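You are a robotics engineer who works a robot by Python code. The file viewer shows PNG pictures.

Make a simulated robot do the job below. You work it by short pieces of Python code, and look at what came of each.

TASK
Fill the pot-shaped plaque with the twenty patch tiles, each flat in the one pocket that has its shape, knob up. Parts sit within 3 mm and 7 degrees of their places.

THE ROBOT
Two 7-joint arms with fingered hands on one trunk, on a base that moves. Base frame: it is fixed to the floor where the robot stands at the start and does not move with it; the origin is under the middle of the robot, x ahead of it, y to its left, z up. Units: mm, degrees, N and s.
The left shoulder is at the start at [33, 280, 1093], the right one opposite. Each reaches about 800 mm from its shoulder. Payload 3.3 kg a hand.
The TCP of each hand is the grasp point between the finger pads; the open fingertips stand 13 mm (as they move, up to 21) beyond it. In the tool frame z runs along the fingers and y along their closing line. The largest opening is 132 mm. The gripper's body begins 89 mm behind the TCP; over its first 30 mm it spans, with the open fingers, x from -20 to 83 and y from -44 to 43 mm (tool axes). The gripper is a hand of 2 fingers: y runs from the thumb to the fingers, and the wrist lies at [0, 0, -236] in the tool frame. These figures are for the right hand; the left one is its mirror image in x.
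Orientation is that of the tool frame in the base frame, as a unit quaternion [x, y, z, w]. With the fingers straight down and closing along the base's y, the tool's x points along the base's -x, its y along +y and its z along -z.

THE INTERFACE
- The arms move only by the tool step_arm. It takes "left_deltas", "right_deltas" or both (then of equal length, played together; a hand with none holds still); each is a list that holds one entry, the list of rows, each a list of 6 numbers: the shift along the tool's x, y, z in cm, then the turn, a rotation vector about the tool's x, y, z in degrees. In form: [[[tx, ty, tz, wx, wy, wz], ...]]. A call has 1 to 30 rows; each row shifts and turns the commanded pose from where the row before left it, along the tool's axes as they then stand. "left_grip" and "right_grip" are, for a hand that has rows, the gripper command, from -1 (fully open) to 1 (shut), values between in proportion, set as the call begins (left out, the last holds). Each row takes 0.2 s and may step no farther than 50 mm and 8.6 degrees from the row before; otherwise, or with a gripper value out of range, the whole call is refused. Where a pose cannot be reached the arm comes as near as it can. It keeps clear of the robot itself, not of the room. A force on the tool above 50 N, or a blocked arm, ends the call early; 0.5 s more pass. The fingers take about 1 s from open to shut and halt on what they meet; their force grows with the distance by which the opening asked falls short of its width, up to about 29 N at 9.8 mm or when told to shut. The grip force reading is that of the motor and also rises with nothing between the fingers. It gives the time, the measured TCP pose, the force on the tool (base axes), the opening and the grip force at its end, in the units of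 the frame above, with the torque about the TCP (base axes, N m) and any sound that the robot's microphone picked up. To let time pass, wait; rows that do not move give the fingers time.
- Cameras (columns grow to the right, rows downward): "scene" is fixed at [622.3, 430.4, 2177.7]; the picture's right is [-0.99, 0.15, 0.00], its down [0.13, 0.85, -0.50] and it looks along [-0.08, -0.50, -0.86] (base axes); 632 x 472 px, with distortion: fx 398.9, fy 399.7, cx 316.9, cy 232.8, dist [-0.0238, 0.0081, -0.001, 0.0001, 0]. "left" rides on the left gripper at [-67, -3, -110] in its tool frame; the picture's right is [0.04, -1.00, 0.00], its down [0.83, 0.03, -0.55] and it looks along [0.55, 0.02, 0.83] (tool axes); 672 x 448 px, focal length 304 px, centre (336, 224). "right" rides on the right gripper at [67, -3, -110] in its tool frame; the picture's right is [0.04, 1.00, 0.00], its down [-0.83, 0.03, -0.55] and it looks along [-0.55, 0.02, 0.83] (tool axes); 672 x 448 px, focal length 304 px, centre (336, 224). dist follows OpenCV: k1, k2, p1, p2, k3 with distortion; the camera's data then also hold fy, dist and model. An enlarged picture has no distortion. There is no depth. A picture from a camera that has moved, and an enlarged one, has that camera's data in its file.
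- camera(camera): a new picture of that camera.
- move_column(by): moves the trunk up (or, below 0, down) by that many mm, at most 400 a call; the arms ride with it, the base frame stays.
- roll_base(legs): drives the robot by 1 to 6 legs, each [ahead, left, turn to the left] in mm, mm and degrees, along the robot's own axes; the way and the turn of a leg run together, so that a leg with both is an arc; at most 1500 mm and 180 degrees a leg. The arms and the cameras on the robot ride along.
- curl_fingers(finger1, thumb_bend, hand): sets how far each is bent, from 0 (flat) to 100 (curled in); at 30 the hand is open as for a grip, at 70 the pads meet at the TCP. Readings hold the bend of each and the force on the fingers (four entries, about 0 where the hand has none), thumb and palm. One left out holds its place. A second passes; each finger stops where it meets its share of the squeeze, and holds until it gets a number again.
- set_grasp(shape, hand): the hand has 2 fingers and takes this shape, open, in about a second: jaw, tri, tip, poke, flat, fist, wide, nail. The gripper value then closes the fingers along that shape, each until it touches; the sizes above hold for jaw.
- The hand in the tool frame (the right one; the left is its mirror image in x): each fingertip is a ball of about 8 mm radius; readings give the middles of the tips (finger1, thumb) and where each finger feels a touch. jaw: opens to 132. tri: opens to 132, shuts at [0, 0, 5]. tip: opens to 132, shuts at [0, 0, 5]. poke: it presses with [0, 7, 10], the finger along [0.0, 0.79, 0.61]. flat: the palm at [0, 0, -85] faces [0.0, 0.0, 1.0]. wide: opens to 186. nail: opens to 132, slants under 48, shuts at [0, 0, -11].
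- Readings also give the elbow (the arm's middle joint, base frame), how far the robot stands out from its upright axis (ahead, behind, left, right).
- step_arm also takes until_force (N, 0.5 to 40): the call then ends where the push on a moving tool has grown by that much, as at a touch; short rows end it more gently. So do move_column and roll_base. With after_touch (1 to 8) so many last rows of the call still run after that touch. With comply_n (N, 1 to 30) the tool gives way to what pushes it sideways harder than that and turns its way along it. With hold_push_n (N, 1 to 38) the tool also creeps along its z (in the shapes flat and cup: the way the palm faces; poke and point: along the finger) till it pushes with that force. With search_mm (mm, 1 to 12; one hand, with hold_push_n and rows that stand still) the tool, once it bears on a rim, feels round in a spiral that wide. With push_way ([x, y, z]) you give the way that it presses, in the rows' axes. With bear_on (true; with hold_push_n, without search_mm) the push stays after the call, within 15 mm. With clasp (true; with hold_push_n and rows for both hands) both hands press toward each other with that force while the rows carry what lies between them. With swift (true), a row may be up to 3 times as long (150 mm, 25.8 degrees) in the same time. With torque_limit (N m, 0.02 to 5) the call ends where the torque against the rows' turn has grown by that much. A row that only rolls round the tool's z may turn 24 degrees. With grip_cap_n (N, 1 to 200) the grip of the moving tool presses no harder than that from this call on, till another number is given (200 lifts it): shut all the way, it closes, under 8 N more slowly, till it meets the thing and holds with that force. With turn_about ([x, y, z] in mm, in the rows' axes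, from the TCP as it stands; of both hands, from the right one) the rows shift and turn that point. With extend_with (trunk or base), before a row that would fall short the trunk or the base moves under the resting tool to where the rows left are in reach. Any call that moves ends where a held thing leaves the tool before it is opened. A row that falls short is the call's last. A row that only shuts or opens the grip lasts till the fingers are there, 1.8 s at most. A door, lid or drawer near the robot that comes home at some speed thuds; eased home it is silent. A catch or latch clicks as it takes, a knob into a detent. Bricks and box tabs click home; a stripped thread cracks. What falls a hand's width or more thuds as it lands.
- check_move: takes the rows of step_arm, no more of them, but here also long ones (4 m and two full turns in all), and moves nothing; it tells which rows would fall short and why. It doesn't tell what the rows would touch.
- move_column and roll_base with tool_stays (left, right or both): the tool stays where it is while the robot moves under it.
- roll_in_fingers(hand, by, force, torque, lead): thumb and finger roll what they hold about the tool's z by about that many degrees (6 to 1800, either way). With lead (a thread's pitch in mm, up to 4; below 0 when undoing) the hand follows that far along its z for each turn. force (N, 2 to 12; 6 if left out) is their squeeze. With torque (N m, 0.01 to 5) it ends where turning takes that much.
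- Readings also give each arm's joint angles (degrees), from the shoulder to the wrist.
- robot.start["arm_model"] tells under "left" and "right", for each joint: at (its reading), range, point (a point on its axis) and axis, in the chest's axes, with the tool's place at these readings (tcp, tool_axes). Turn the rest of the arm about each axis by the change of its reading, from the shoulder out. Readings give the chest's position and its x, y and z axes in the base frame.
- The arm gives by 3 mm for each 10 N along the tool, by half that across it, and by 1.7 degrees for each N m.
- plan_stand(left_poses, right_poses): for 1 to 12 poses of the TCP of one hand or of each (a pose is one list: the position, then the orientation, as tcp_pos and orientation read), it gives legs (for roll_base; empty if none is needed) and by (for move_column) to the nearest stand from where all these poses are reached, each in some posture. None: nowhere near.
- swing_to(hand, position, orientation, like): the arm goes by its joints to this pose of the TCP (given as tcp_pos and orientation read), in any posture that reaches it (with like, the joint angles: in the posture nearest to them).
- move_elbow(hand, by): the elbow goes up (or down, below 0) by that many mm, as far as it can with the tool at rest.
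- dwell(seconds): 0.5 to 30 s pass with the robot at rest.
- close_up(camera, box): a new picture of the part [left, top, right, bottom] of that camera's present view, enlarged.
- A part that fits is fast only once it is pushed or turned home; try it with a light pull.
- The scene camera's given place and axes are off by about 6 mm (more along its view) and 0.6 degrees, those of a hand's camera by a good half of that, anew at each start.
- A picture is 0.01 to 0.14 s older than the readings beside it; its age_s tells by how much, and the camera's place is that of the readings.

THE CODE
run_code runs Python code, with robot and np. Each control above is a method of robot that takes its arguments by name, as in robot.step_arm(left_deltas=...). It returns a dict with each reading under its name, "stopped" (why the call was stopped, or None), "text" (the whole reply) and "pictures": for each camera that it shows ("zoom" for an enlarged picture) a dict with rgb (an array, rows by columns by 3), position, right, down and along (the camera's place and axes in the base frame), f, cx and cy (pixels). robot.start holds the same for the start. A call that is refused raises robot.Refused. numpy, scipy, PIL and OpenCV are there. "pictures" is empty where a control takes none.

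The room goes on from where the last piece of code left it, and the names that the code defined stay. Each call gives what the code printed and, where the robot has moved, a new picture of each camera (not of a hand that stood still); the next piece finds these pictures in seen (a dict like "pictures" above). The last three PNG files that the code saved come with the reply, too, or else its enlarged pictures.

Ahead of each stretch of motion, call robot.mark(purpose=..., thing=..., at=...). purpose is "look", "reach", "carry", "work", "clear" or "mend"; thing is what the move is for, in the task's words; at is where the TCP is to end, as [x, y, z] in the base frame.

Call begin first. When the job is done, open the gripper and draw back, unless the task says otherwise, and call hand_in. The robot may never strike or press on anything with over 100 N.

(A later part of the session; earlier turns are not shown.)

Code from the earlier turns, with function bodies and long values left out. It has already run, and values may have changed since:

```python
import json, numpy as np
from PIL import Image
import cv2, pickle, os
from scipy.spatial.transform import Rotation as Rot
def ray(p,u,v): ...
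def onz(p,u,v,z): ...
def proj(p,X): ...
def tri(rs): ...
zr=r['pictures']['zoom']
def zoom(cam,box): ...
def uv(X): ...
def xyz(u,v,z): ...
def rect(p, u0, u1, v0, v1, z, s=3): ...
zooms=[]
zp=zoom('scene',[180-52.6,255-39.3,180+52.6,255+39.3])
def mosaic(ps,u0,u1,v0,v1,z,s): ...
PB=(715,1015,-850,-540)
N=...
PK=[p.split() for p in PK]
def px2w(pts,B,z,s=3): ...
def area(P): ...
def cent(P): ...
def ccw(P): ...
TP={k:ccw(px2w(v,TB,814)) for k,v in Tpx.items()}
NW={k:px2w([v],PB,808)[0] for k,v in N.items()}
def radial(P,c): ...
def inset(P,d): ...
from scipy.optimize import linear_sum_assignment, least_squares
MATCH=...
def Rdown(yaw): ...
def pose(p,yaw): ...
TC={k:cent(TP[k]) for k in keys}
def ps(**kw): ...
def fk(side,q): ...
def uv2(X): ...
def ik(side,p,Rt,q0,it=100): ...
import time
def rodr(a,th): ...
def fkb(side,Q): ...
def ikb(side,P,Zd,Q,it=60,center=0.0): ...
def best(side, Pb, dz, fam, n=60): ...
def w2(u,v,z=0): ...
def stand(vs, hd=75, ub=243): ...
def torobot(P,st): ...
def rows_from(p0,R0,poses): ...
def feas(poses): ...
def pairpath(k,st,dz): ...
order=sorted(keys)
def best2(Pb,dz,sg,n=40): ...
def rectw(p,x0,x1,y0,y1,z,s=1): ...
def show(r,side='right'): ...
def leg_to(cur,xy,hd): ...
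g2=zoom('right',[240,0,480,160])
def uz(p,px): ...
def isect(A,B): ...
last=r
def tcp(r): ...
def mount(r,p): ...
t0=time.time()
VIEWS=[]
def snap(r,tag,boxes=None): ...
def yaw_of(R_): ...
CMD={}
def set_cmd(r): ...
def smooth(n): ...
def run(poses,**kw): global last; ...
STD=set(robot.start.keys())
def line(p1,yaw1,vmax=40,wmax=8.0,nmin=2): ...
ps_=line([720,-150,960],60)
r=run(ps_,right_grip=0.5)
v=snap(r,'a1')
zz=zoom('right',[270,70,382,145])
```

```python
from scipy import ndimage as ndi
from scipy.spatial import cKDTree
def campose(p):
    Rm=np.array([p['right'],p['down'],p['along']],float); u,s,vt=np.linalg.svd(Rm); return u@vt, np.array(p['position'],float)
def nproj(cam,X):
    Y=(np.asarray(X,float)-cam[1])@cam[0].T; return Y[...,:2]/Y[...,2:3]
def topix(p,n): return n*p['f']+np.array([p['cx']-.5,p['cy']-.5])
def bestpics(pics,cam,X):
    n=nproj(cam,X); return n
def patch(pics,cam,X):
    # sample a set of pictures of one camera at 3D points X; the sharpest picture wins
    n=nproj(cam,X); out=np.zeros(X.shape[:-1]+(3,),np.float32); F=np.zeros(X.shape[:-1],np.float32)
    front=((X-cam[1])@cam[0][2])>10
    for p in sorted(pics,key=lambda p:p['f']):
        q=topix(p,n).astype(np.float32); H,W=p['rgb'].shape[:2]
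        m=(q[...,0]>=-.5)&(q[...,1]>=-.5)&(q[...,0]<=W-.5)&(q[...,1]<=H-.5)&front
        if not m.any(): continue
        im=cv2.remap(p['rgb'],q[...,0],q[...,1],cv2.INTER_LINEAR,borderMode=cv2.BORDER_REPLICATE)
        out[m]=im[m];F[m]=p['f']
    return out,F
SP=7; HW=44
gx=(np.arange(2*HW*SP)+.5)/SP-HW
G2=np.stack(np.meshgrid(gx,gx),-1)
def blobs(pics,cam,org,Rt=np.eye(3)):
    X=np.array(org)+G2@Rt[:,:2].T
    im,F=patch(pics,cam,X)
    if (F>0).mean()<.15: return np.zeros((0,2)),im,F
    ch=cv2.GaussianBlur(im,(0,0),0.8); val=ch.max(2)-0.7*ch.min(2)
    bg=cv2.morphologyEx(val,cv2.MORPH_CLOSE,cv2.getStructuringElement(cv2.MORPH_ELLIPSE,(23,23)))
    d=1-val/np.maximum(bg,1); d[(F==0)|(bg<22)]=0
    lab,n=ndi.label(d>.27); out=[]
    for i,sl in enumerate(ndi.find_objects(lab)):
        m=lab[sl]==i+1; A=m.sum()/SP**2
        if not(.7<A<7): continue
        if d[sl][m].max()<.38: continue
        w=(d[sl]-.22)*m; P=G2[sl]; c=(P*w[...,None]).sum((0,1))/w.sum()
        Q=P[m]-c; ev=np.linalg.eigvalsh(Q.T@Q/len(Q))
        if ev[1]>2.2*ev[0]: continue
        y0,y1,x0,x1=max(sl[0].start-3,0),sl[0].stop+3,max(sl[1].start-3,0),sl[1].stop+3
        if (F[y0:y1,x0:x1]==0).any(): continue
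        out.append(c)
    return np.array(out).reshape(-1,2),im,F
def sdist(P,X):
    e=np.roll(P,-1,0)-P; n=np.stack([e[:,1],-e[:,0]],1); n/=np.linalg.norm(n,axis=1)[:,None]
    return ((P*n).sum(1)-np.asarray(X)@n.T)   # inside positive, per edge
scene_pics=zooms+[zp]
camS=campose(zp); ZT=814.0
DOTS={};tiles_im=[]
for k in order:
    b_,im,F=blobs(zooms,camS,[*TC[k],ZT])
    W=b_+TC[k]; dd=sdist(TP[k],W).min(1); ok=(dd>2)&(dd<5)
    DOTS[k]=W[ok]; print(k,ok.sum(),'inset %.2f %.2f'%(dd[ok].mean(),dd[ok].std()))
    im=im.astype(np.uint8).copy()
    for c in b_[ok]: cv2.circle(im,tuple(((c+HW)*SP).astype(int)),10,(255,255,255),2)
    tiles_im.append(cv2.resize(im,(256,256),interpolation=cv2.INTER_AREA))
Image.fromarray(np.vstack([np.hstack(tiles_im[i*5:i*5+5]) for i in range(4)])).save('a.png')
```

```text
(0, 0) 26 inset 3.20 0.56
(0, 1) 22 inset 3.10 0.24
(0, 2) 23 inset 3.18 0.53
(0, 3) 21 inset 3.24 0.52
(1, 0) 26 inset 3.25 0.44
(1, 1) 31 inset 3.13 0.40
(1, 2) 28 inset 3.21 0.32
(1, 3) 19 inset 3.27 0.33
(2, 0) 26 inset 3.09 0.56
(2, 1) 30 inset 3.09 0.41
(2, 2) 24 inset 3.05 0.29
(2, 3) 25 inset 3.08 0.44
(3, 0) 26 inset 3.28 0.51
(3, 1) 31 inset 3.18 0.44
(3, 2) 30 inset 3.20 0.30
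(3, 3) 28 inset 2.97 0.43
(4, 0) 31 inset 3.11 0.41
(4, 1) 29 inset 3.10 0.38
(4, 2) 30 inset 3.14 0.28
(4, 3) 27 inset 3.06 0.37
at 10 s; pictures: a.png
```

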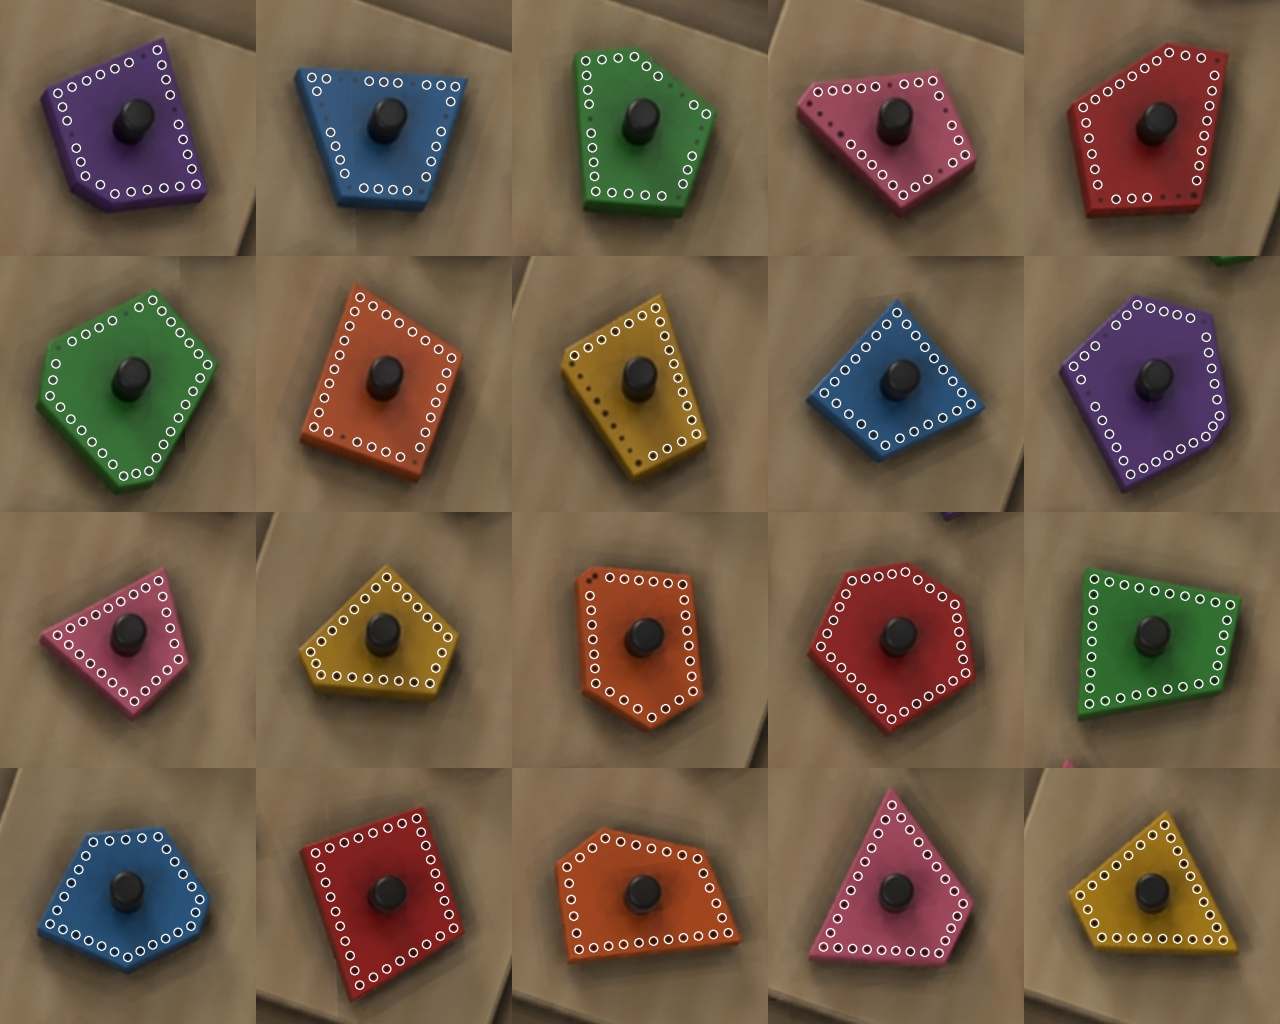

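```python
for k in order:
    b_,im,F=blobs(zooms,camS,[*TC[k],ZT])
    W=b_+TC[k]; dd=sdist(TP[k],W).min(1); DOTS[k]=W[(dd>1.2)&(dd<5.3)]
def vote(B,M,rad):
    # shift t with B ~ M + t
    if len(B)<5: return None,0
    D=(B[:,None]-M[None]).reshape(-1,2); D=D[np.linalg.norm(D,axis=1)<rad]
    if len(D)==0: return None,0
    tr=cKDTree(D); cnt=np.array([len(x) for x in tr.query_ball_point(D,0.9)])
    i=cnt.argmax(); return D[np.linalg.norm(D-D[i],axis=1)<.9].mean(0),cnt[i]
def pics_of(v): return [v['full']]+v['z']
def match_board(v,cam,ks,rad=12,minf=1.3):
    obs=[]
    for k in ks:
        org=np.r_[TC[k],ZT]; Y=(org-cam[1])@cam[0].T
        if Y[2]<30 or abs(Y[0]/Y[2])>1.2 or abs(Y[1]/Y[2])>.85: continue
        if (cam[1][2]-ZT)/np.linalg.norm(org-cam[1])<.5: continue
        B,im,F=blobs(pics_of(v),cam,org)
        M=DOTS[k]-TC[k]; t,c=vote(B,M,rad)
        if c<max(7,0.5*min(len(M),len(B))): continue
        d,j=cKDTree(M+t).query(B)
        for b1,d1,j1 in zip(B,d,j):
            if d1<1.1: obs.append((k,j1,nproj(cam,np.r_[b1+TC[k],ZT])))
    return obs
def upd(cam,x): return Rot.from_rotvec(x[:3]).as_matrix()@cam[0], cam[1]+x[3:6]
def pnp(cam,X,n):
    f=lambda x:((nproj(upd(cam,x),X)-n)*900).ravel()
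    s=least_squares(f,np.zeros(6),loss='soft_l1',f_scale=.7,x_scale=[.005]*3+[1]*3)
    return upd(cam,s.x),np.sqrt(np.mean(s.fun**2))
v0=dict(tag='start',r=robot.start,full=robot.start['pictures']['right'],z=[zr])
if VIEWS[0]['tag']!='start': VIEWS.insert(0,v0)
def report(v):
    c0=campose(v['full']);cam=v['cam'];t,R_=tcp(v['r'])
    print(v['tag'],'dC',cam[1]-c0[1],'drot',np.degrees(Rot.from_matrix(cam[0].T@c0[0]).as_rotvec()),'mount',R_.inv().apply(cam[1]-t))
for v in VIEWS:
    cam=campose(v['full']); obs=match_board(v,cam,order)
    X=np.array([np.r_[DOTS[k][j],ZT] for k,j,n in obs]); n=np.array([o[2] for o in obs])
    cam,e=pnp(cam,X,n); v['cam']=cam; v['obs']=obs
    print(len(obs),sorted(set(o[0] for o in obs)),'rms %.2f'%e); report(v)
```

```text
33 [(1, 3), (2, 3)] rms 0.07
start dC [ 2.174 -9.274 -3.99 ] drot [-0.13   0.063  0.298] mount [  64.436   -8.274 -104.782]
265 [(0, 2), (1, 1), (1, 2), (1, 3), (2, 0), (2, 1), (2, 2), (2, 3), (3, 0), (3, 1), (3, 3), (4, 3)] rms 1.10
stand dC [ 5.074 -8.497 -3.617] drot [-0.146  0.037  0.362] mount [  72.835   -8.411 -106.696]
141 [(0, 2), (0, 3), (1, 0), (1, 1), (1, 2), (1, 3)] rms 0.19
a1 dC [ 3.75  -9.668 -3.27 ] drot [-0.048 -0.003  0.197] mount [  72.156  -10.319 -105.793]
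at 10 s; pictures: none, as the robot has not moved
```

```python
MR=np.mean([mount(v['r'],v['full'])[1] for v in VIEWS],0); u_,s_,vt_=np.linalg.svd(MR); MR=u_@vt_
camT=(MR,np.array([67,-3,-110.]))   # camera in tool frame
def draw_ball(p,cam,c,rad,col,im=None):
    im=p['rgb'].copy() if im is None else im
    d=np.array(c)-cam[1];L=np.linalg.norm(d);d/=L; a1=np.cross(d,[0,1,0.3]);a1/=np.linalg.norm(a1);a2=np.cross(d,a1)
    th=np.linspace(0,2*np.pi,90); al=np.arcsin(rad/L)
    P=cam[1]+100*(d*np.cos(al)+np.sin(al)*(np.cos(th)[:,None]*a1+np.sin(th)[:,None]*a2))
    for q in topix(p,nproj(cam,P)): cv2.circle(im,(int(round(q[0])),int(round(q[1]))),1,col,-1)
    return im
v=VIEWS[-1]
zl=zoom('right',[215,165,327,240]); zr_=zoom('right',[345,165,457,240])
ims=[]
for p in (zl,zr_):
    im=(255*(p['rgb']/255.)**.6).astype(np.uint8)
    for c in v['r']['right_fingertips']: im=draw_ball(p,camT,c,8,(0,255,255),im)
    ims.append(im)
v1=VIEWS[1]; ims2=[]
for p in (v1['z'][1],v1['z'][7]):
    im=(255*(p['rgb']/255.)**.6).astype(np.uint8)
    for c in v1['r']['right_fingertips']: im=draw_ball(p,camT,c,8,(0,255,255),im)
    ims2.append(im)
Image.fromarray(np.vstack([np.hstack(ims),np.hstack(ims2)])).save('a.png')
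```

```text
at 10 s; pictures: a.png
```

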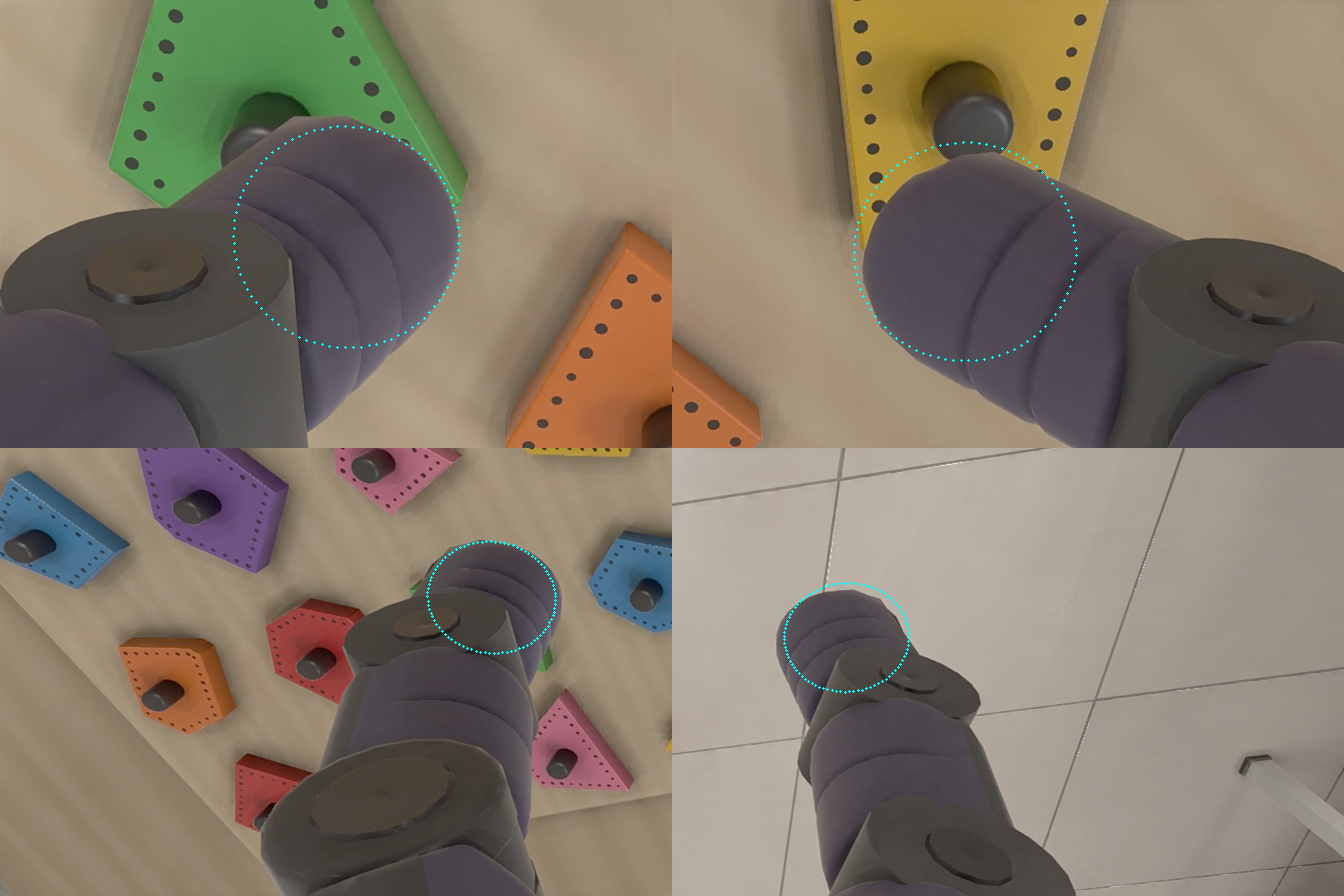

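```python
import scipy.sparse as sp
from scipy.sparse.linalg import spsolve
def gn(x,terms,iters=8,verbose=False):
    x=x.copy()
    for it in range(iters):
        Js=[];rs=[];info=[]
        for idx,fun,rob in terms:
            L=x[idx]; r0=fun(L); n,d=r0.shape
            w=np.ones(n) if rob is None else 1/np.sqrt(1+(r0**2).sum(1)/rob**2)
            vals=np.empty((n,d,idx.shape[1]))
            for c in range(idx.shape[1]):
                L2=L.copy();L2[:,c]+=1e-5; vals[:,:,c]=(fun(L2)-r0)/1e-5*w[:,None]
            rows=np.broadcast_to(np.arange(n*d).reshape(n,d,1),vals.shape); cols=np.broadcast_to(idx[:,None,:],vals.shape)
            Js.append(sp.csr_matrix((vals.ravel(),(rows.ravel(),cols.ravel())),shape=(n*d,len(x)))); rs.append((r0*w[:,None]).ravel())
            info.append((n,float(np.median(np.abs(r0))*1.48)))
        J=sp.vstack(Js);r_=np.concatenate(rs)
        H=(J.T@J+1e-6*sp.eye(len(x))).tocsc()
        dx=spsolve(H,-J.T@r_); x+=dx
        if abs(dx).max()<1e-3: break
    if verbose: print('gn it',it,[(n,round(e,2)) for n,e in info])
    gn.H=H
    return x
def cam_from_tcp(r,cT=None):
    cT=cT or camT
    t,R_=tcp(r); return cT[0]@R_.as_matrix().T, t+R_.apply(cT[1])
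def tcp_from_cam(cam,cT=None):
    cT=cT or camT
    Rt=cam[0].T@cT[0]; return cam[1]-Rt@cT[1], Rot.from_matrix(Rt)
# shift the scene-born map into the robot frame
sh=np.array([-4.2,7.0,4.0])
for k in order: DOTS[k]=DOTS[k]+sh[:2]; TC[k]=TC[k]+sh[:2]; TP[k]=TP[k]+sh[:2]
ZT+=sh[2]; NW={k:v+sh[:2] for k,v in NW.items()}
SV=dict(tag='scene',full=zp,z=zooms,cam=(camS[0],camS[1]+sh),scene=True)
SV['obs']=match_board(SV,SV['cam'],order,rad=2)
for v in VIEWS:
    cam=cam_from_tcp(v['r'])
    for rad in (7,2):
        obs=match_board(v,cam,order,rad=rad)
        X=np.array([np.r_[DOTS[k][j],ZT] for k,j,n in obs]); n=np.array([o[2] for o in obs])
        cam,e=pnp(cam,X,n)
    v['cam']=cam; v['obs']=obs
    print(len(obs),len(set(o[0] for o in obs)),'rms %.2f'%e); report(v)
def ba_dots(views):
    global ZT
    off={};x=[];
    for k in order: off[k]=len(x); x+=list(DOTS[k].ravel())
    nd=len(x); iz=len(x); x.append(ZT); ic=len(x)
    for v in views: x+=[0,0,0,*v['cam'][1]]
    x=np.array(x); R0s=np.array([v['cam'][0] for v in views])
    vi=np.concatenate([[i]*len(v['obs']) for i,v in enumerate(views)]).astype(int)
    di=np.array([off[k]+2*j for v in views for k,j,n in v['obs']]); nn=np.array([n for v in views for k,j,n in v['obs']])
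    fw=np.array([2393. if v.get('scene') else 913. for v in views])/0.2
    idx=np.c_[ic+6*vi[:,None]+np.arange(6),di,di+1,np.full(len(di),iz)]
    def f1(L):
        D=Rot.from_rotvec(-L[:,:3]).apply(L[:,6:9]-L[:,3:6]); Y=np.einsum('nij,nj->ni',R0s[vi],D)
        return (Y[:,:2]/Y[:,2:]-nn)*fw[vi,None]
    pri=[campose(v['full']) if v.get('scene') else cam_from_tcp(v['r']) for v in views]
    sg=np.array([[.012]*3+[7]*3 if v.get('scene') else [.004]*3+[1.5]*3 for v in views])
    def f2(L):
        Rw=Rot.from_rotvec(L[:,:3])*Rot.from_matrix(R0s.transpose(0,2,1))*Rot.from_matrix(np.array([p[0] for p in pri]))
        return np.c_[Rw.as_rotvec(),L[:,3:]-np.array([p[1] for p in pri])]/sg
    x0=x.copy()
    terms=[(idx,f1,2.5),(ic+6*np.arange(len(views))[:,None]+np.arange(6),f2,None),(np.arange(nd)[:,None],lambda L:(L-x0[:nd,None])/300,None)]
    x=gn(x,terms,verbose=True)
    for k in order:
        new=x[off[k]:off[k]+DOTS[k].size].reshape(-1,2); d=np.median(new-DOTS[k],0); TC[k]=TC[k]+d; TP[k]=TP[k]+d; DOTS[k]=new
    ZT=x[iz]
    for i,v in enumerate(views):
        L=x[ic+6*i:ic+6*i+6]; v['cam']=(R0s[i]@Rot.from_rotvec(-L[:3]).as_matrix(),L[3:].copy())
ba_dots([SV]+VIEWS); print(ZT)
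for v in VIEWS: report(v)
print(SV['cam'][1]-camS[1],np.degrees(Rot.from_matrix(SV['cam'][0].T@camS[0]).as_rotvec()))
v=VIEWS[-1]; ims=[]
for k in [(0,3),(1,2),(1,1)]:
    row=[]
    for vv in (SV,VIEWS[-1],VIEWS[1]):
        im,F=patch(pics_of(vv),vv['cam'],np.concatenate([G2/2+TC[k],np.full(G2.shape[:2]+(1,),ZT+14)],-1))
        im=(255*(im/255.)**.6).astype(np.uint8); cv2.circle(im,(308,308),int(5.5*14),(0,255,255),1); cv2.drawMarker(im,(308,308),(0,255,255)); row.append(im[108:508,108:508])
    ims.append(np.hstack(row))
Image.fromarray(np.vstack(ims)).save('a.png')
```

```text
33 2 rms 0.07
start dC [-2.014 -2.25   0.02 ] drot [-0.133  0.064  0.297] mount [  68.632   -1.25  -108.783]
303 14 rms 0.14
stand dC [ 0.537 -1.291  0.025] drot [-0.177 -0.027  0.369] mount [  65.36    -4.336 -110.342]
292 14 rms 0.23
a1 dC [-0.237 -3.026  0.722] drot [0.011 0.033 0.248] mount [  68.396   -3.537 -109.768]
gn it 4 [(1176, 0.2), (4, 0.54), (1096, 0.01)]
820.4967669759366
start dC [-0.561 -2.584  0.599] drot [-0.07   0.037  0.149] mount [  67.18    -1.584 -109.364]
stand dC [ 0.791 -2.272 -0.253] drot [-0.082 -0.067  0.207] mount [  66.356   -4.527 -110.063]
a1 dC [-1.557 -3.663  1.438] drot [ 0.057 -0.028  0.043] mount [  69.608   -2.708 -110.478]
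[ 5.616 -0.214  1.95 ] [ 0.156  0.341 -0.226]
at 10 s; pictures: a.png
```

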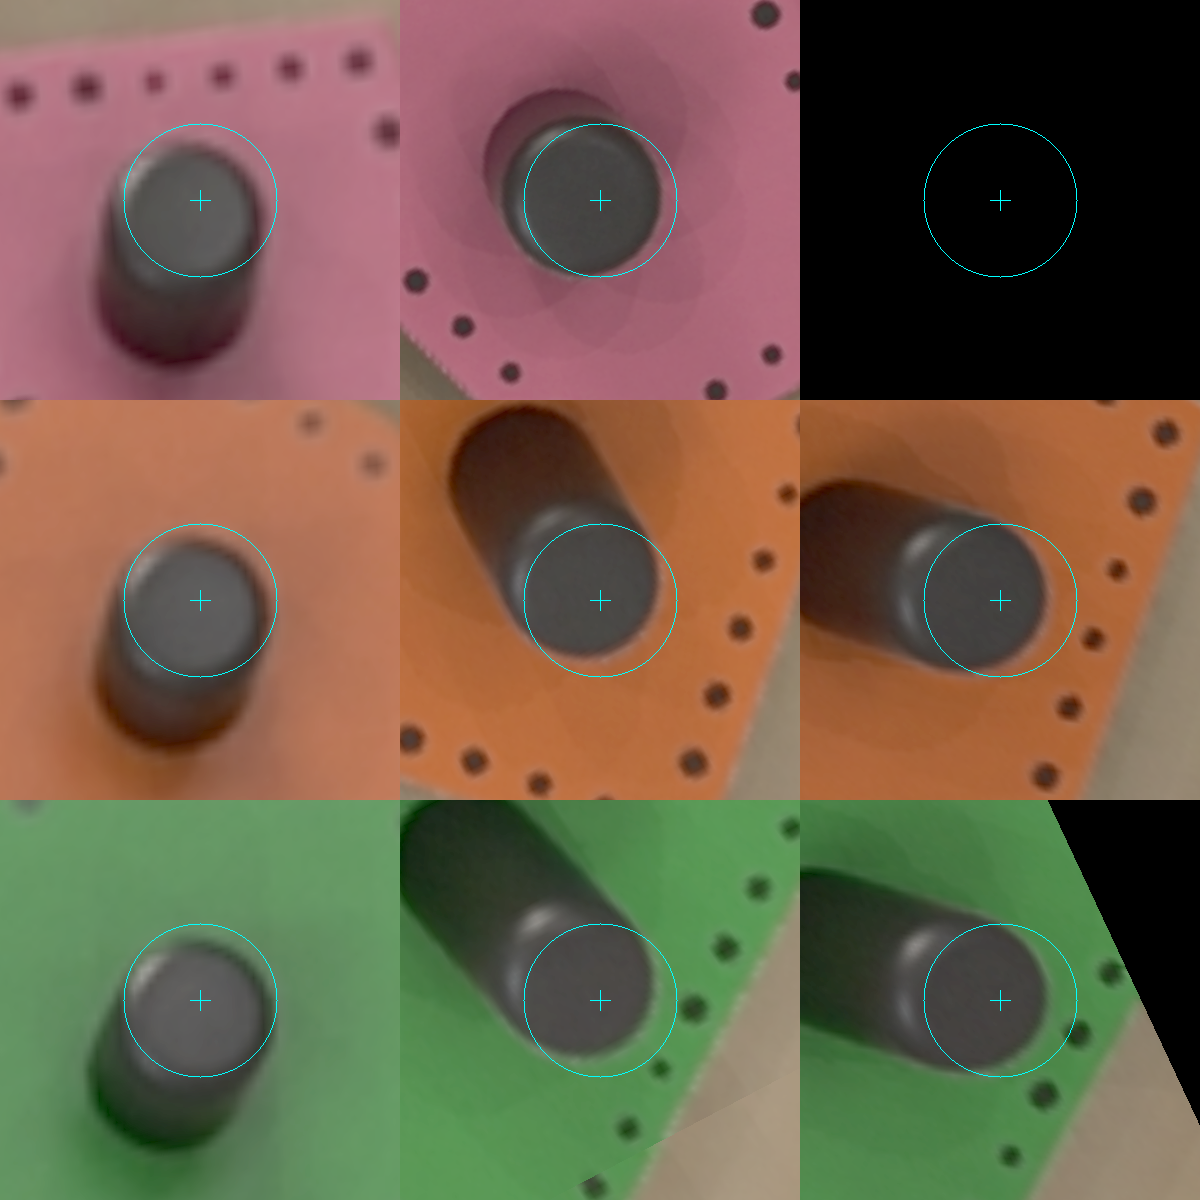

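```python
def knob_sil(cam,c,z0,r,h,th,fil=1.2):
    # silhouette points of the knob, as points on plane z0, for outward directions th
    nrm=np.stack([np.cos(th),np.sin(th)],1); C=cam[1]
    bestv=np.full(len(th),-1e9);P=np.zeros((len(th),2))
    for hh,rr in [(0,r)]+[(h-fil+fil*np.sin(a),r-fil+fil*np.cos(a)) for a in np.radians([0,20,40,60,90])]:
        s=(C[2]-z0)/(C[2]-z0-hh); cc=C[:2]+(c-C[:2])*s; Q=cc+nrm*rr*s; val=(Q*nrm).sum(1)
        m=val>bestv; bestv[m]=val[m];P[m]=Q[m]
    return P,nrm,bestv
def edge_on(pics,cam,P,Nn,half,feat,step=.1,sig=1.5):
    s=np.arange(-half,half+1e-6,step); X=P[:,None]+s[None,:,None]*Nn[:,None]
    im,F=patch(pics,cam,X); val=feat(im); gr=ndi.gaussian_filter1d(val,sig,axis=1,order=1,mode='nearest')/step
    i=gr[:,2:-2].argmax(1)+2; ar=np.arange(len(P)); a_,b_,c_=gr[ar,i-1],gr[ar,i],gr[ar,i+1]
    off=s[i]+step*np.clip(.5*(a_-c_)/np.minimum(a_-2*b_+c_,-1e-9),-1,1)
    return off,b_,val,(F>0).all(1)&(i>2)&(i<len(s)-3),im
KR,KH=5.5,13.0
KN={k:TC[k]+[-.8,0] for k in order}
def knob_meas(views,ks):
    M=[]
    th=np.radians(np.arange(0,360,10.))
    for v in views:
        for k in ks:
            if sum(o[0]==k for o in v['obs'])<0.75*len(DOTS[k]): continue
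            P,nr,_=knob_sil(v['cam'],KN[k],ZT,KR,KH,th)
            off,st_,val,ok,_=edge_on(pics_of(v),v['cam'],np.c_[P,np.full(len(P),ZT)],np.c_[nr,0*th],1.6,lambda im:im.max(-1)-.7*im.min(-1))
            ok&=st_>12
            if ok.sum()>18: M.append((v,k,th[ok],((P+nr*off[:,None])*nr).sum(1)[ok]))
    return M
for it in range(2):
    M=knob_meas([SV]+VIEWS,order)
    def f(x):
        return np.concatenate([knob_sil(v['cam'],x[2+2*order.index(k):4+2*order.index(k)],ZT,x[0],x[1],th)[2]-m for v,k,th,m in M])
    s=least_squares(f,np.r_[KR,KH,np.concatenate([KN[k] for k in order])],loss='soft_l1',f_scale=.1)
    KR,KH=s.x[:2]; KN={k:s.x[2+2*i:4+2*i] for i,k in enumerate(order)}
    print(len(M),KR,KH,np.median(abs(s.fun)))
for k in order: print(k,KN[k],KN[k]-TC[k],uv(KN[k]))
```

```text
37 5.728448208952754 12.309342646627167 0.07945764298352742
37 5.760319289384198 12.26164632995675 0.07710877834665553
(0, 0) [968.79  -77.276] [0.454 0.083] [ 890.85  -388.473]
(0, 1) [ 887.912 -104.872] [-0.073 -0.016] [ 805.395 -388.234]
(0, 2) [ 807.185 -132.397] [-0.428  0.423] [ 720.104 -387.977]
(0, 3) [ 726.228 -160.044] [-0.886  0.369] [ 634.557 -387.761]
(1, 0) [942.139   0.692] [0.231 0.516] [ 891.035 -306.076]
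(1, 1) [861.353 -26.798] [0.123 0.484] [ 805.701 -305.767]
(1, 2) [780.466 -54.411] [-0.399  0.22 ] [ 720.231 -305.541]
(1, 3) [699.59  -82.009] [-0.488  0.716] [ 634.776 -305.305]
(2, 0) [915.499  78.746] [0.245 0.372] [ 891.259 -223.602]
(2, 1) [834.624  51.128] [-0.169  0.449] [ 805.798 -223.385]
(2, 2) [753.785  23.567] [-0.455  0.112] [ 720.39  -223.125]
(2, 3) [672.94   -3.973] [-0.595  0.311] [ 634.984 -222.845]
(3, 0) [888.812 156.737] [0.35  0.506] [ 891.417 -141.172]
(3, 1) [807.99  129.147] [0.014 0.434] [ 806.016 -140.945]
(3, 2) [727.18  101.615] [-0.355  0.354] [ 720.645 -140.668]
(3, 3) [646.332  73.978] [-0.471  0.341] [ 635.203 -140.477]
(4, 0) [862.031 234.752] [-0.024  0.398] [891.494 -58.687]
(4, 1) [781.22  207.125] [0.121 0.581] [806.092 -58.5  ]
(4, 2) [700.474 179.538] [-0.341  0.214] [720.763 -58.295]
(4, 3) [619.745 151.983] [0.255 0.436] [635.461 -58.066]
at 10 s; pictures: none, as the robot has not moved
```

```python
ONBOARD=list(order)
def locate_board(v,ks=None):
    ks=ks or ONBOARD
    cam=cam_from_tcp(v['r'])
    for rad in (7,2):
        obs=match_board(v,cam,ks,rad=rad)
        X=np.array([np.r_[DOTS[k][j],ZT] for k,j,n in obs]); n=np.array([o[2] for o in obs])
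        cam,e=pnp(cam,X,n)
    v['cam']=cam; v['obs']=obs; v['cmd']=(CMD['p'].copy(),CMD['R'])
    t,R_=tcp_from_cam(cam); tr,Rr=tcp(v['r'])
    print('  dots',len(obs),'tiles',len(set(o[0] for o in obs)),'rms %.2f'%e,'true',t.round(2),'-read',(t-tr).round(2),'-cmd',(t-CMD['p']).round(2),'rot-read',np.degrees((R_*Rr.inv()).as_rotvec()).round(2),'rot-cmd',np.degrees((R_*CMD['R'].inv()).as_rotvec()).round(2))
    return t,R_
t,R_=locate_board(VIEWS[-1]); E=t-CMD['p']
k=(0,2)
r=run(line(np.r_[KN[k],862]-E,60),right_grip=0.66); v=snap(r,'hover02'); t,R_=locate_board(v); print(KN[k], r['right_fingertips'])
print(*mount(r,v['full'])[:1])
```

```text
dots 291 tiles 14 rms 0.05 true [ 721.76 -150.41  958.48] -read [-1.74 -2.21  0.38] -cmd [ 1.76 -0.41 -1.52] rot-read [-0.07  0.07  0.06] rot-cmd [-0.08  0.32  0.16]
t 11.8 stop None pos [ 806.6 -130.7  864.1] err [1.173 1.283 0.582] rot [-0.11  0.2   0.16] F [0.7, -0.7, 0.8] open 23.4 grip 0.0 J [115.1, 68.7, -130.0, 113.2, -70.4, 0.8, 75.3]
{"right joints allow a turn about the tool's z of": [90.0, -250.0]}
  dots 193 tiles 9 rms 0.16 true [ 803.52 -134.18  865.51] -read [-3.08 -3.48  1.41] -cmd [-1.91 -2.19  1.99] rot-read [ 0.06 -0.09  0.11] rot-cmd [-0.05  0.11  0.27]
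[ 807.185 -132.397] [[0.1, 19.4, 4.7], [-0.1, -19.8, 3.2]]
[  67.504   -3.353 -110.174]
at 12 s; pictures: scene, right, 196_zoom.png, 197_zoom.png, 198_zoom.png
```

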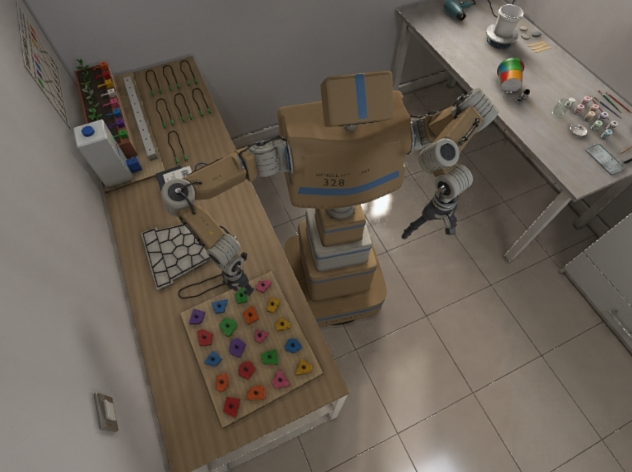

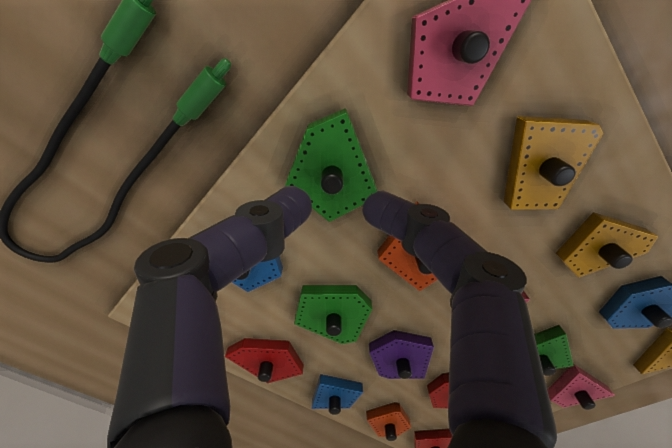

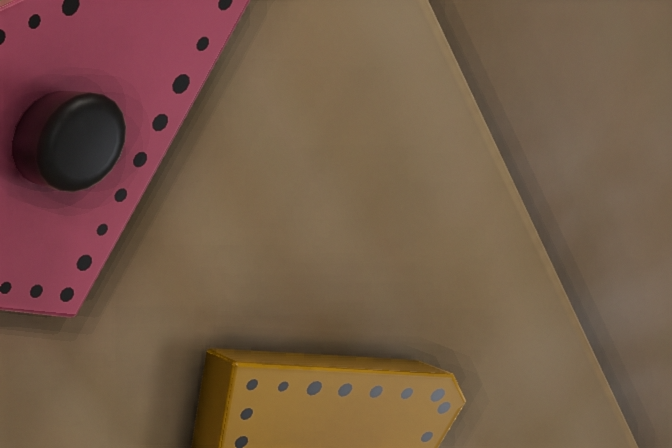

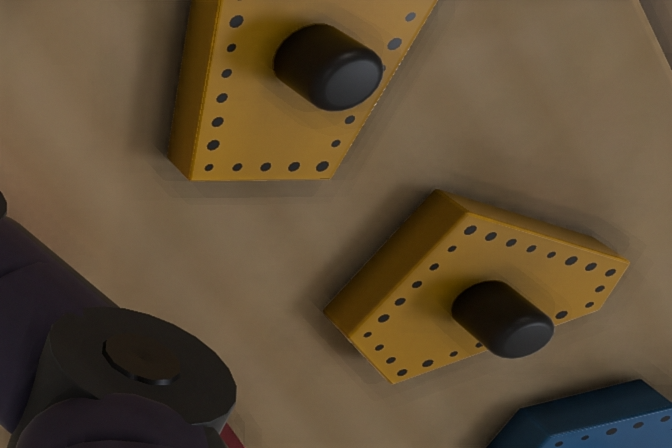

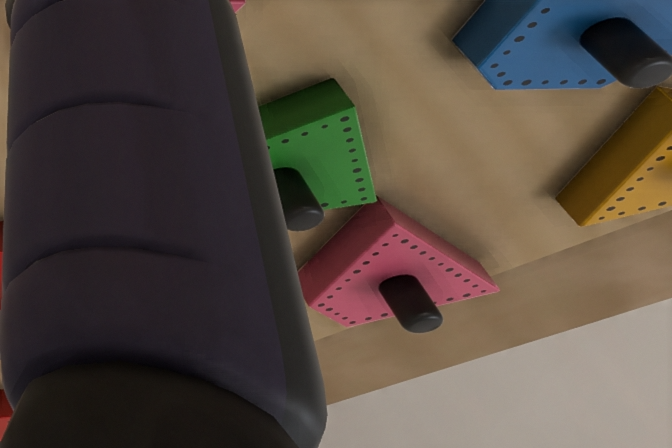

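```python
ba_dots([SV]+VIEWS); print(ZT)
def refit_knobs(views,ks):
    global KR,KH
    for it in range(2):
        M=knob_meas(views,ks); kk=[k for k in ks if any(m[1]==k for m in M)]
        def f(x): return np.concatenate([knob_sil(v['cam'],x[2+2*kk.index(k):4+2*kk.index(k)],ZT,x[0],x[1],th)[2]-m for v,k,th,m in M])
        s=least_squares(f,np.r_[KR,KH,np.concatenate([KN[k] for k in kk])],loss='soft_l1',f_scale=.1)
        KR,KH=s.x[:2]; KN.update({k:s.x[2+2*i:4+2*i] for i,k in enumerate(kk)})
    print('knob',KR,KH,np.median(abs(s.fun)))
KN={k:TC[k]+[-.2,.4] for k in order}; refit_knobs([SV]+VIEWS,order)
print(np.linalg.norm(KN[0,0]-KN[0,3])/3,np.linalg.norm(KN[0,0]-KN[4,0])/4)
for v in VIEWS: report(v)
from scipy.spatial.distance import pdist
A=np.array([v['cam'][1] for v in VIEWS]);B=np.array([v['full']['position'] for v in VIEWS]);C=np.array([cam_from_tcp(v['r'])[1] for v in VIEWS])
print(pdist(A),pdist(B)-pdist(A),pdist(C)-pdist(A),sep='\n')
v=VIEWS[-1]; t,R_=locate_board(v); print(KN[0,2],R_.inv().apply(np.r_[KN[0,2],ZT]-t))
zl=zoom('right',[258,160,426,272])
im=(255*(zl['rgb']/255.)**.6).astype(np.uint8)
for c in v['r']['right_fingertips']: im=draw_ball(zl,camT,c,8,(0,255,255),im)
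Image.fromarray(im).resize((1344,896)).save('a.png')
```

```text
gn it 7 [(1368, 0.2), (5, 0.61), (1096, 0.01)]
819.356284148753
knob 5.778941206140617 12.356841336251536 0.07642545935971157
85.67806024012715 82.69151014237767
start dC [-0.555 -1.972  0.275] drot [-0.045  0.043  0.207] mount [  67.173   -0.972 -109.041]
stand dC [ 1.354 -1.299 -0.256] drot [-0.08  -0.063  0.241] mount [  65.419   -5.151 -110.062]
a1 dC [-0.417 -2.778  1.029] drot [ 0.06  -0.028  0.078] mount [  68.271   -3.256 -110.075]
hover02 dC [-1.831 -2.054  0.43 ] drot [-0.062  0.008  0.183] mount [  70.198   -2.786 -110.594]
[214.864 380.347 471.274 236.956 352.268 125.137]
[-1.352 -0.25   1.26   1.688  2.772  0.393]
[-2.431 -0.307  1.402  1.167  2.686  1.479]
  dots 193 tiles 9 rms 0.08 true [ 804.85 -133.16  864.83] -read [-1.75 -2.46  0.73] -cmd [-0.58 -1.18  1.31] rot-read [ 0.07 -0.09  0.14] rot-cmd [-0.05  0.11  0.3 ]
[ 808.555 -131.217] [-3.599 -2.313 45.461]
at 12 s; pictures: a.png
```

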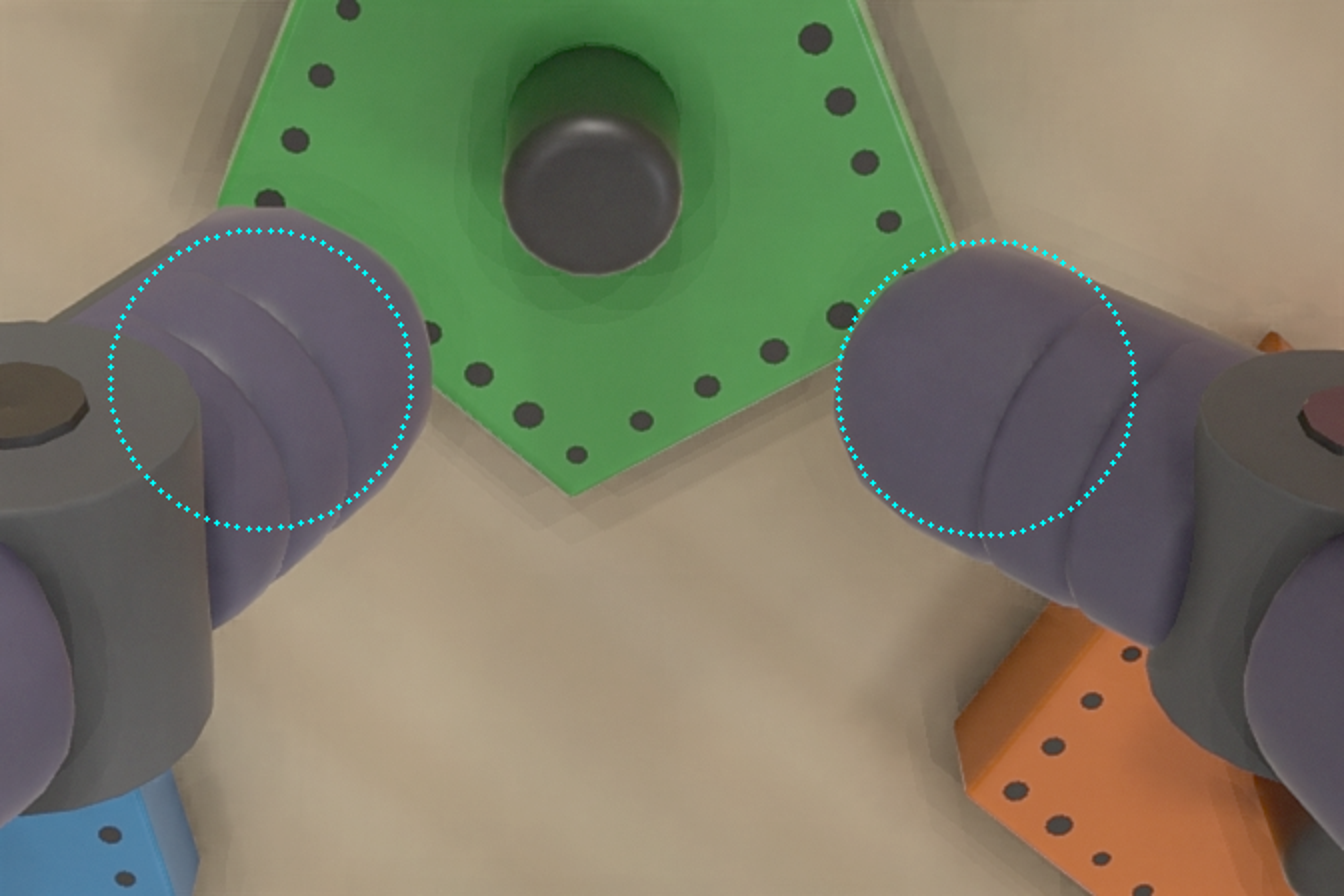

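```python
E=t-CMD['p']; k=(0,2)
tgt=np.r_[KN[k],ZT+13.8]-E
mid=np.r_[tgt[:2],tgt[2]+14]
r=run([(mid,Rdown(60)),(tgt+[0,0,5],Rdown(60)),(tgt,Rdown(60))],until_force=4)
CB=[[224,149.33,448,298.66],[112,0,336,149.33],[336,0,560,149.33],[0,149.33,224,298.66],[448,149.33,672,298.66],[224,298.66,448,448]]
v=snap(r,'down02'); t,R_=locate_board(v); print(R_.inv().apply(np.r_[KN[k],ZT]-t), r['right_fingertips'],r['right_finger forces'])
Image.fromarray(v['z'][4]['rgb']).save('a.png')
```

```text
t 13.5 stop None pos [ 810.2 -129.2  833.3] err [1.067 0.841 1.452] rot [-0.21  0.14  0.16] F [0.0, 0.4, -0.4] open 23.4 grip 0.1 J [106.0, 68.7, -125.8, 109.3, -67.4, -2.2, 72.1]
{"right joints allow a turn about the tool's z of": [100.0, -240.0]}
  dots 121 tiles 7 rms 0.13 true [ 809.86 -131.05  834.08] -read [-0.34 -1.85  0.78] -cmd [ 0.73 -1.01  2.23] rot-read [ 0.08 -0.05  0.15] rot-cmd [-0.14  0.09  0.31]
[ 0.752  1.052 14.723] [[0.1, 19.4, 4.7], [-0.1, -19.8, 3.2]] [0.1, 0.1, 0.0, 0.0, 0.0, 0.0]
at 14 s; pictures: scene, right, a.png
```

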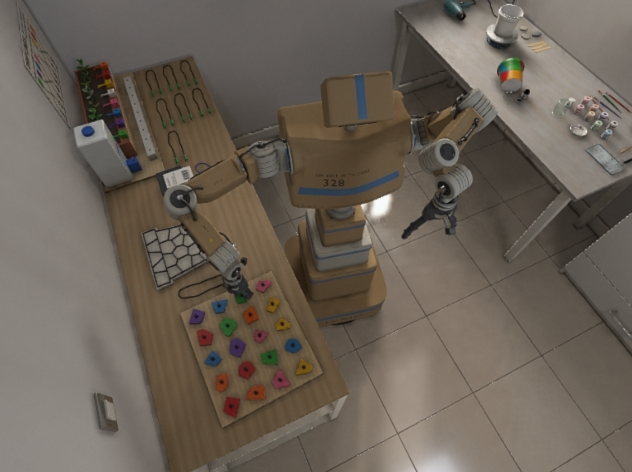

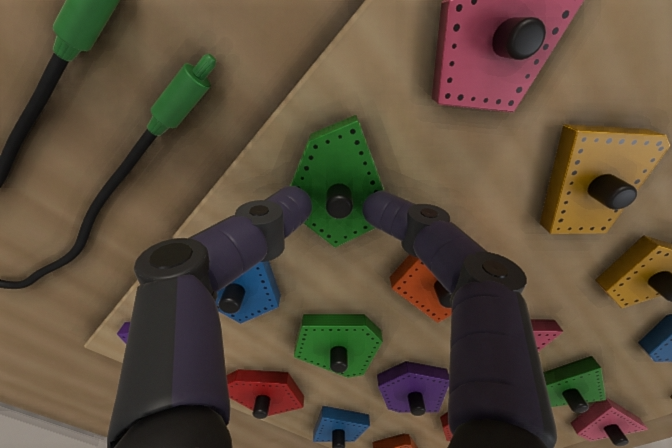

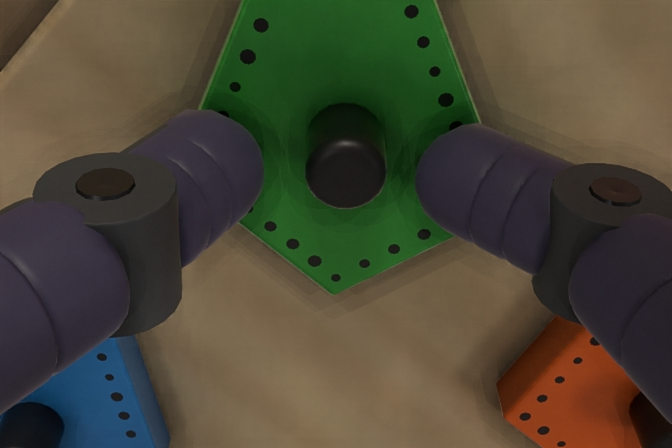

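```python
E=t-CMD['p']
tgt=np.r_[KN[k],ZT+13.4]-E
r=run([(tgt,Rdown(60))]*4,right_grip=1.0,grip_cap_n=14)
v=snap(r,'grip02'); ONBOARD.remove(k); t,R_=locate_board(v); print(R_.inv().apply(np.r_[KN[k],ZT]-t), r['right_fingertips'],r['right_finger forces'])
# tile pose in the tool frame
def tile_in_hand(v,k,R0_,o0,rad=3,verbose=True):
    M=DOTS[k]-KN[k]; Rt=R0_.copy(); o=np.array(o0,float)
    for it,rd in enumerate((rad,1.5)):
        B,im,F=blobs(pics_of(v),camT,o,Rt)
        bestc=(0,)
        for a in ((0,-2,2,-4,4,-7,7) if it==0 else (0,)):
            Ma=M@Rot.from_euler('z',a,degrees=True).as_matrix()[:2,:2].T
            tt,c=vote(B,Ma,rd)
            if c>bestc[0]: bestc=(c,tt,Ma)
        c,tt,Ma=bestc
        d,j=cKDTree(Ma+tt).query(B); ok=d<1.6
        n=nproj(camT,o+B[ok]@Rt[:,:2].T); X=np.c_[M[j[ok]],np.zeros(ok.sum())]
        f=lambda x:((nproj(camT,o+x[3:]+X@(Rot.from_rotvec(x[:3]).as_matrix()@Rt).T)-n)*900).ravel()
        s=least_squares(f,np.zeros(6),loss='soft_l1',f_scale=.7,x_scale=[.01]*3+[1]*3)
        Rt=Rot.from_rotvec(s.x[:3]).as_matrix()@Rt; o=o+s.x[3:]
    if verbose: print('  in hand: n',ok.sum(),'/',len(M),'rms %.2f'%np.sqrt(np.mean(s.fun**2)),'origin',o.round(2),'turn',np.degrees(Rot.from_matrix(Rt@R0_.T).as_rotvec()).round(2),'normal',Rt[:,2].round(3))
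    v['hand']=(k,Rt,o,j[ok],n)
    return Rt,o
Rt0=R_.inv().as_matrix(); o0=R_.inv().apply(np.r_[KN[k],ZT]-t)
Rt,o=tile_in_hand(v,k,Rt0,o0)
Image.fromarray(v['z'][4]['rgb']).save('a.png')
```

```text
t 14.8 stop None pos [ 809.  -128.5  833.3] err [1.176 1.709 2.772] rot [-0.06  0.1   0.16] F [0.1, 0.5, 0.3] open 8.6 grip 13.9 J [105.7, 68.4, -125.7, 109.4, -67.2, -2.3, 72.5]
{'left_mean force': [0.06, -0.02, 0.08], 'right_mean force': [0.0, 0.18, 1.47], 'right_touch': [[0.7, 6.5, 4.5], [-0.5, -6.9, 6.5]], "right joints allow a turn about the tool's z of": [100.0, -240.0]}
  dots 102 tiles 6 rms 0.09 true [ 807.99 -130.64  833.47] -read [-1.01 -2.14  0.17] -cmd [ 0.16 -0.43  2.94] rot-read [-0.05 -0.03  0.16] rot-cmd [-0.11  0.07  0.31]
[ 0.191 -0.781 14.113] [[-0.2, 10.8, 4.5], [-0.6, -12.3, 5.1]] [9.8, 0.0, 0.0, 0.0, 11.5, 0.1]
  in hand: n 14 / 23 rms 0.06 origin [ 0.22  0.26 14.11] turn [-0.08  0.02  0.06] normal [ 0.002 -0.001 -1.   ]
at 15 s; pictures: scene, right, a.png
```

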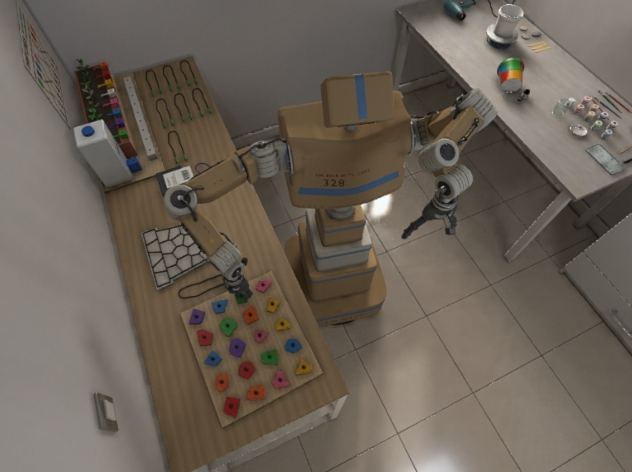

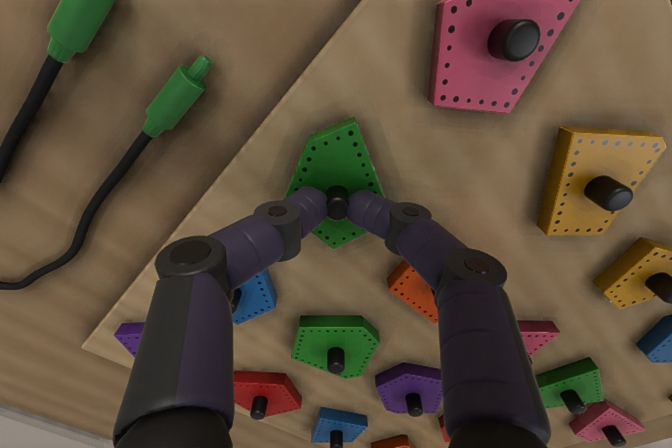

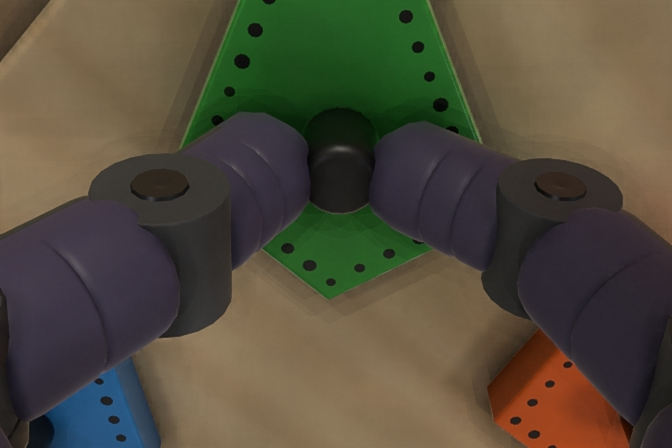

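```python
def trap(n,ra=2.0,rb=2.0):
    i=np.arange(n)+.5; w=np.minimum(1,np.minimum(i/ra,(n-i)/rb)); return np.cumsum(w)/w.sum()
def arc(p1,dyaw,ztop,rad=28,first=12,vmax=44):
    p_=CMD['p'].copy(); p1=np.array(p1,float); y0=yaw_of(CMD['R'])
    ztop=max(ztop,p_[2],p1[2]); A=np.r_[p_[:2],ztop]; B=np.r_[p1[:2],ztop]; Lh=np.linalg.norm(B-A); d=(B-A)/max(Lh,1e-6)
    t=np.linspace(0,1,30)[:,None]; pts=[p_[None]]
    ha=min(rad,ztop-p_[2]); hb=min(rad+15,ztop-p1[2]); la=min(2*rad,Lh*.4); lb=min(3*rad,Lh*.5)
    pts.append((1-t)**2*(A-[0,0,ha])+2*t*(1-t)*A+t*t*(A+d*la))
    pts.append((1-t)**2*(B-d*lb)+2*t*(1-t)*B+t*t*(B-[0,0,hb]))
    pts.append(p1[None]); P=np.vstack(pts); s=np.r_[0,np.cumsum(np.linalg.norm(np.diff(P,axis=0),axis=1))]; L=s[-1]
    for n in range(4,31):
        ss=trap(n,2.0,2.5)*L
        i0=int(np.searchsorted(ss,first))+1 if first>0 else 0
        if n-i0<2: continue
        yy=np.r_[np.zeros(i0),trap(n-i0,1.2,1.2)*dyaw]
        if np.diff(np.r_[0,ss]).max()<=vmax and abs(np.diff(np.r_[0,yy])).max()<=8.4: break
    else: raise Exception('too long')
    return [(np.array([np.interp(a,s,P[:,c]) for c in range(3)]),Rdown(y0+y)) for a,y in zip(ss,yy)]
def chk(ps_):
    tx=robot.check_move(right_deltas=[rows_from(CMD['p'],CMD['R'],ps_)])['text']
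    ok='every row is in reach' in tx
    if not ok: print(tx)
    return ok
# plaque nodes again, with the adjusted scene camera
Z1=813.5; Z0=Z1-5
def back(cam,n,z):
    d=np.c_[np.atleast_2d(n),np.ones(len(np.atleast_2d(n)))]@cam[0]; return cam[1]+d*((z-cam[1][2])/d[:,2])[:,None]
NW={k_:back(SV['cam'],nproj(camS,np.r_[px2w([v_],PB,808)[0],808]),Z1)[0,:2] for k_,v_ in N.items()}
PP=[ccw(np.array([NW[n] for n in p])) for p in PK]; PC=[cent(P) for P in PP]
E=t-CMD['p']; E[2]=2.0
j=MATCH[k][0]; print(j,PC[j])
robot.mark(purpose='carry',thing='green patch tile',at=[float(PC[j][0]),float(PC[j][1]),832.0])
ps_=arc(np.r_[PC[j],895]-E,20,897); print(len(ps_))
if chk(ps_):
    r=run(ps_); v=snap(r,'over17'); Rt,o=tile_in_hand(v,k,Rt,o); print(r['right_fingertips'],r['right_finger forces'])
    Image.fromarray(v['z'][3]['rgb']).save('a.png');Image.fromarray(v['z'][4]['rgb']).save('b.png')
```

```text
17 [ 932.517 -333.316]
9
right hand would fall short: row 4, 5, 6, 7, 8, 9 (row 4: joint 3, 5 at its end (1 is at the shoulder); short by 8.0 mm and 1.0 degrees; another posture of the arm reaches the last pose; with extend_with the robot looks for a place from which the rows are in reach)
right fingertips at the last pose, as now bent (base frame): [[922.0, -331.0, 890.0], [945.0, -335.0, 892.0]]
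at 15 s; pictures: scene
```

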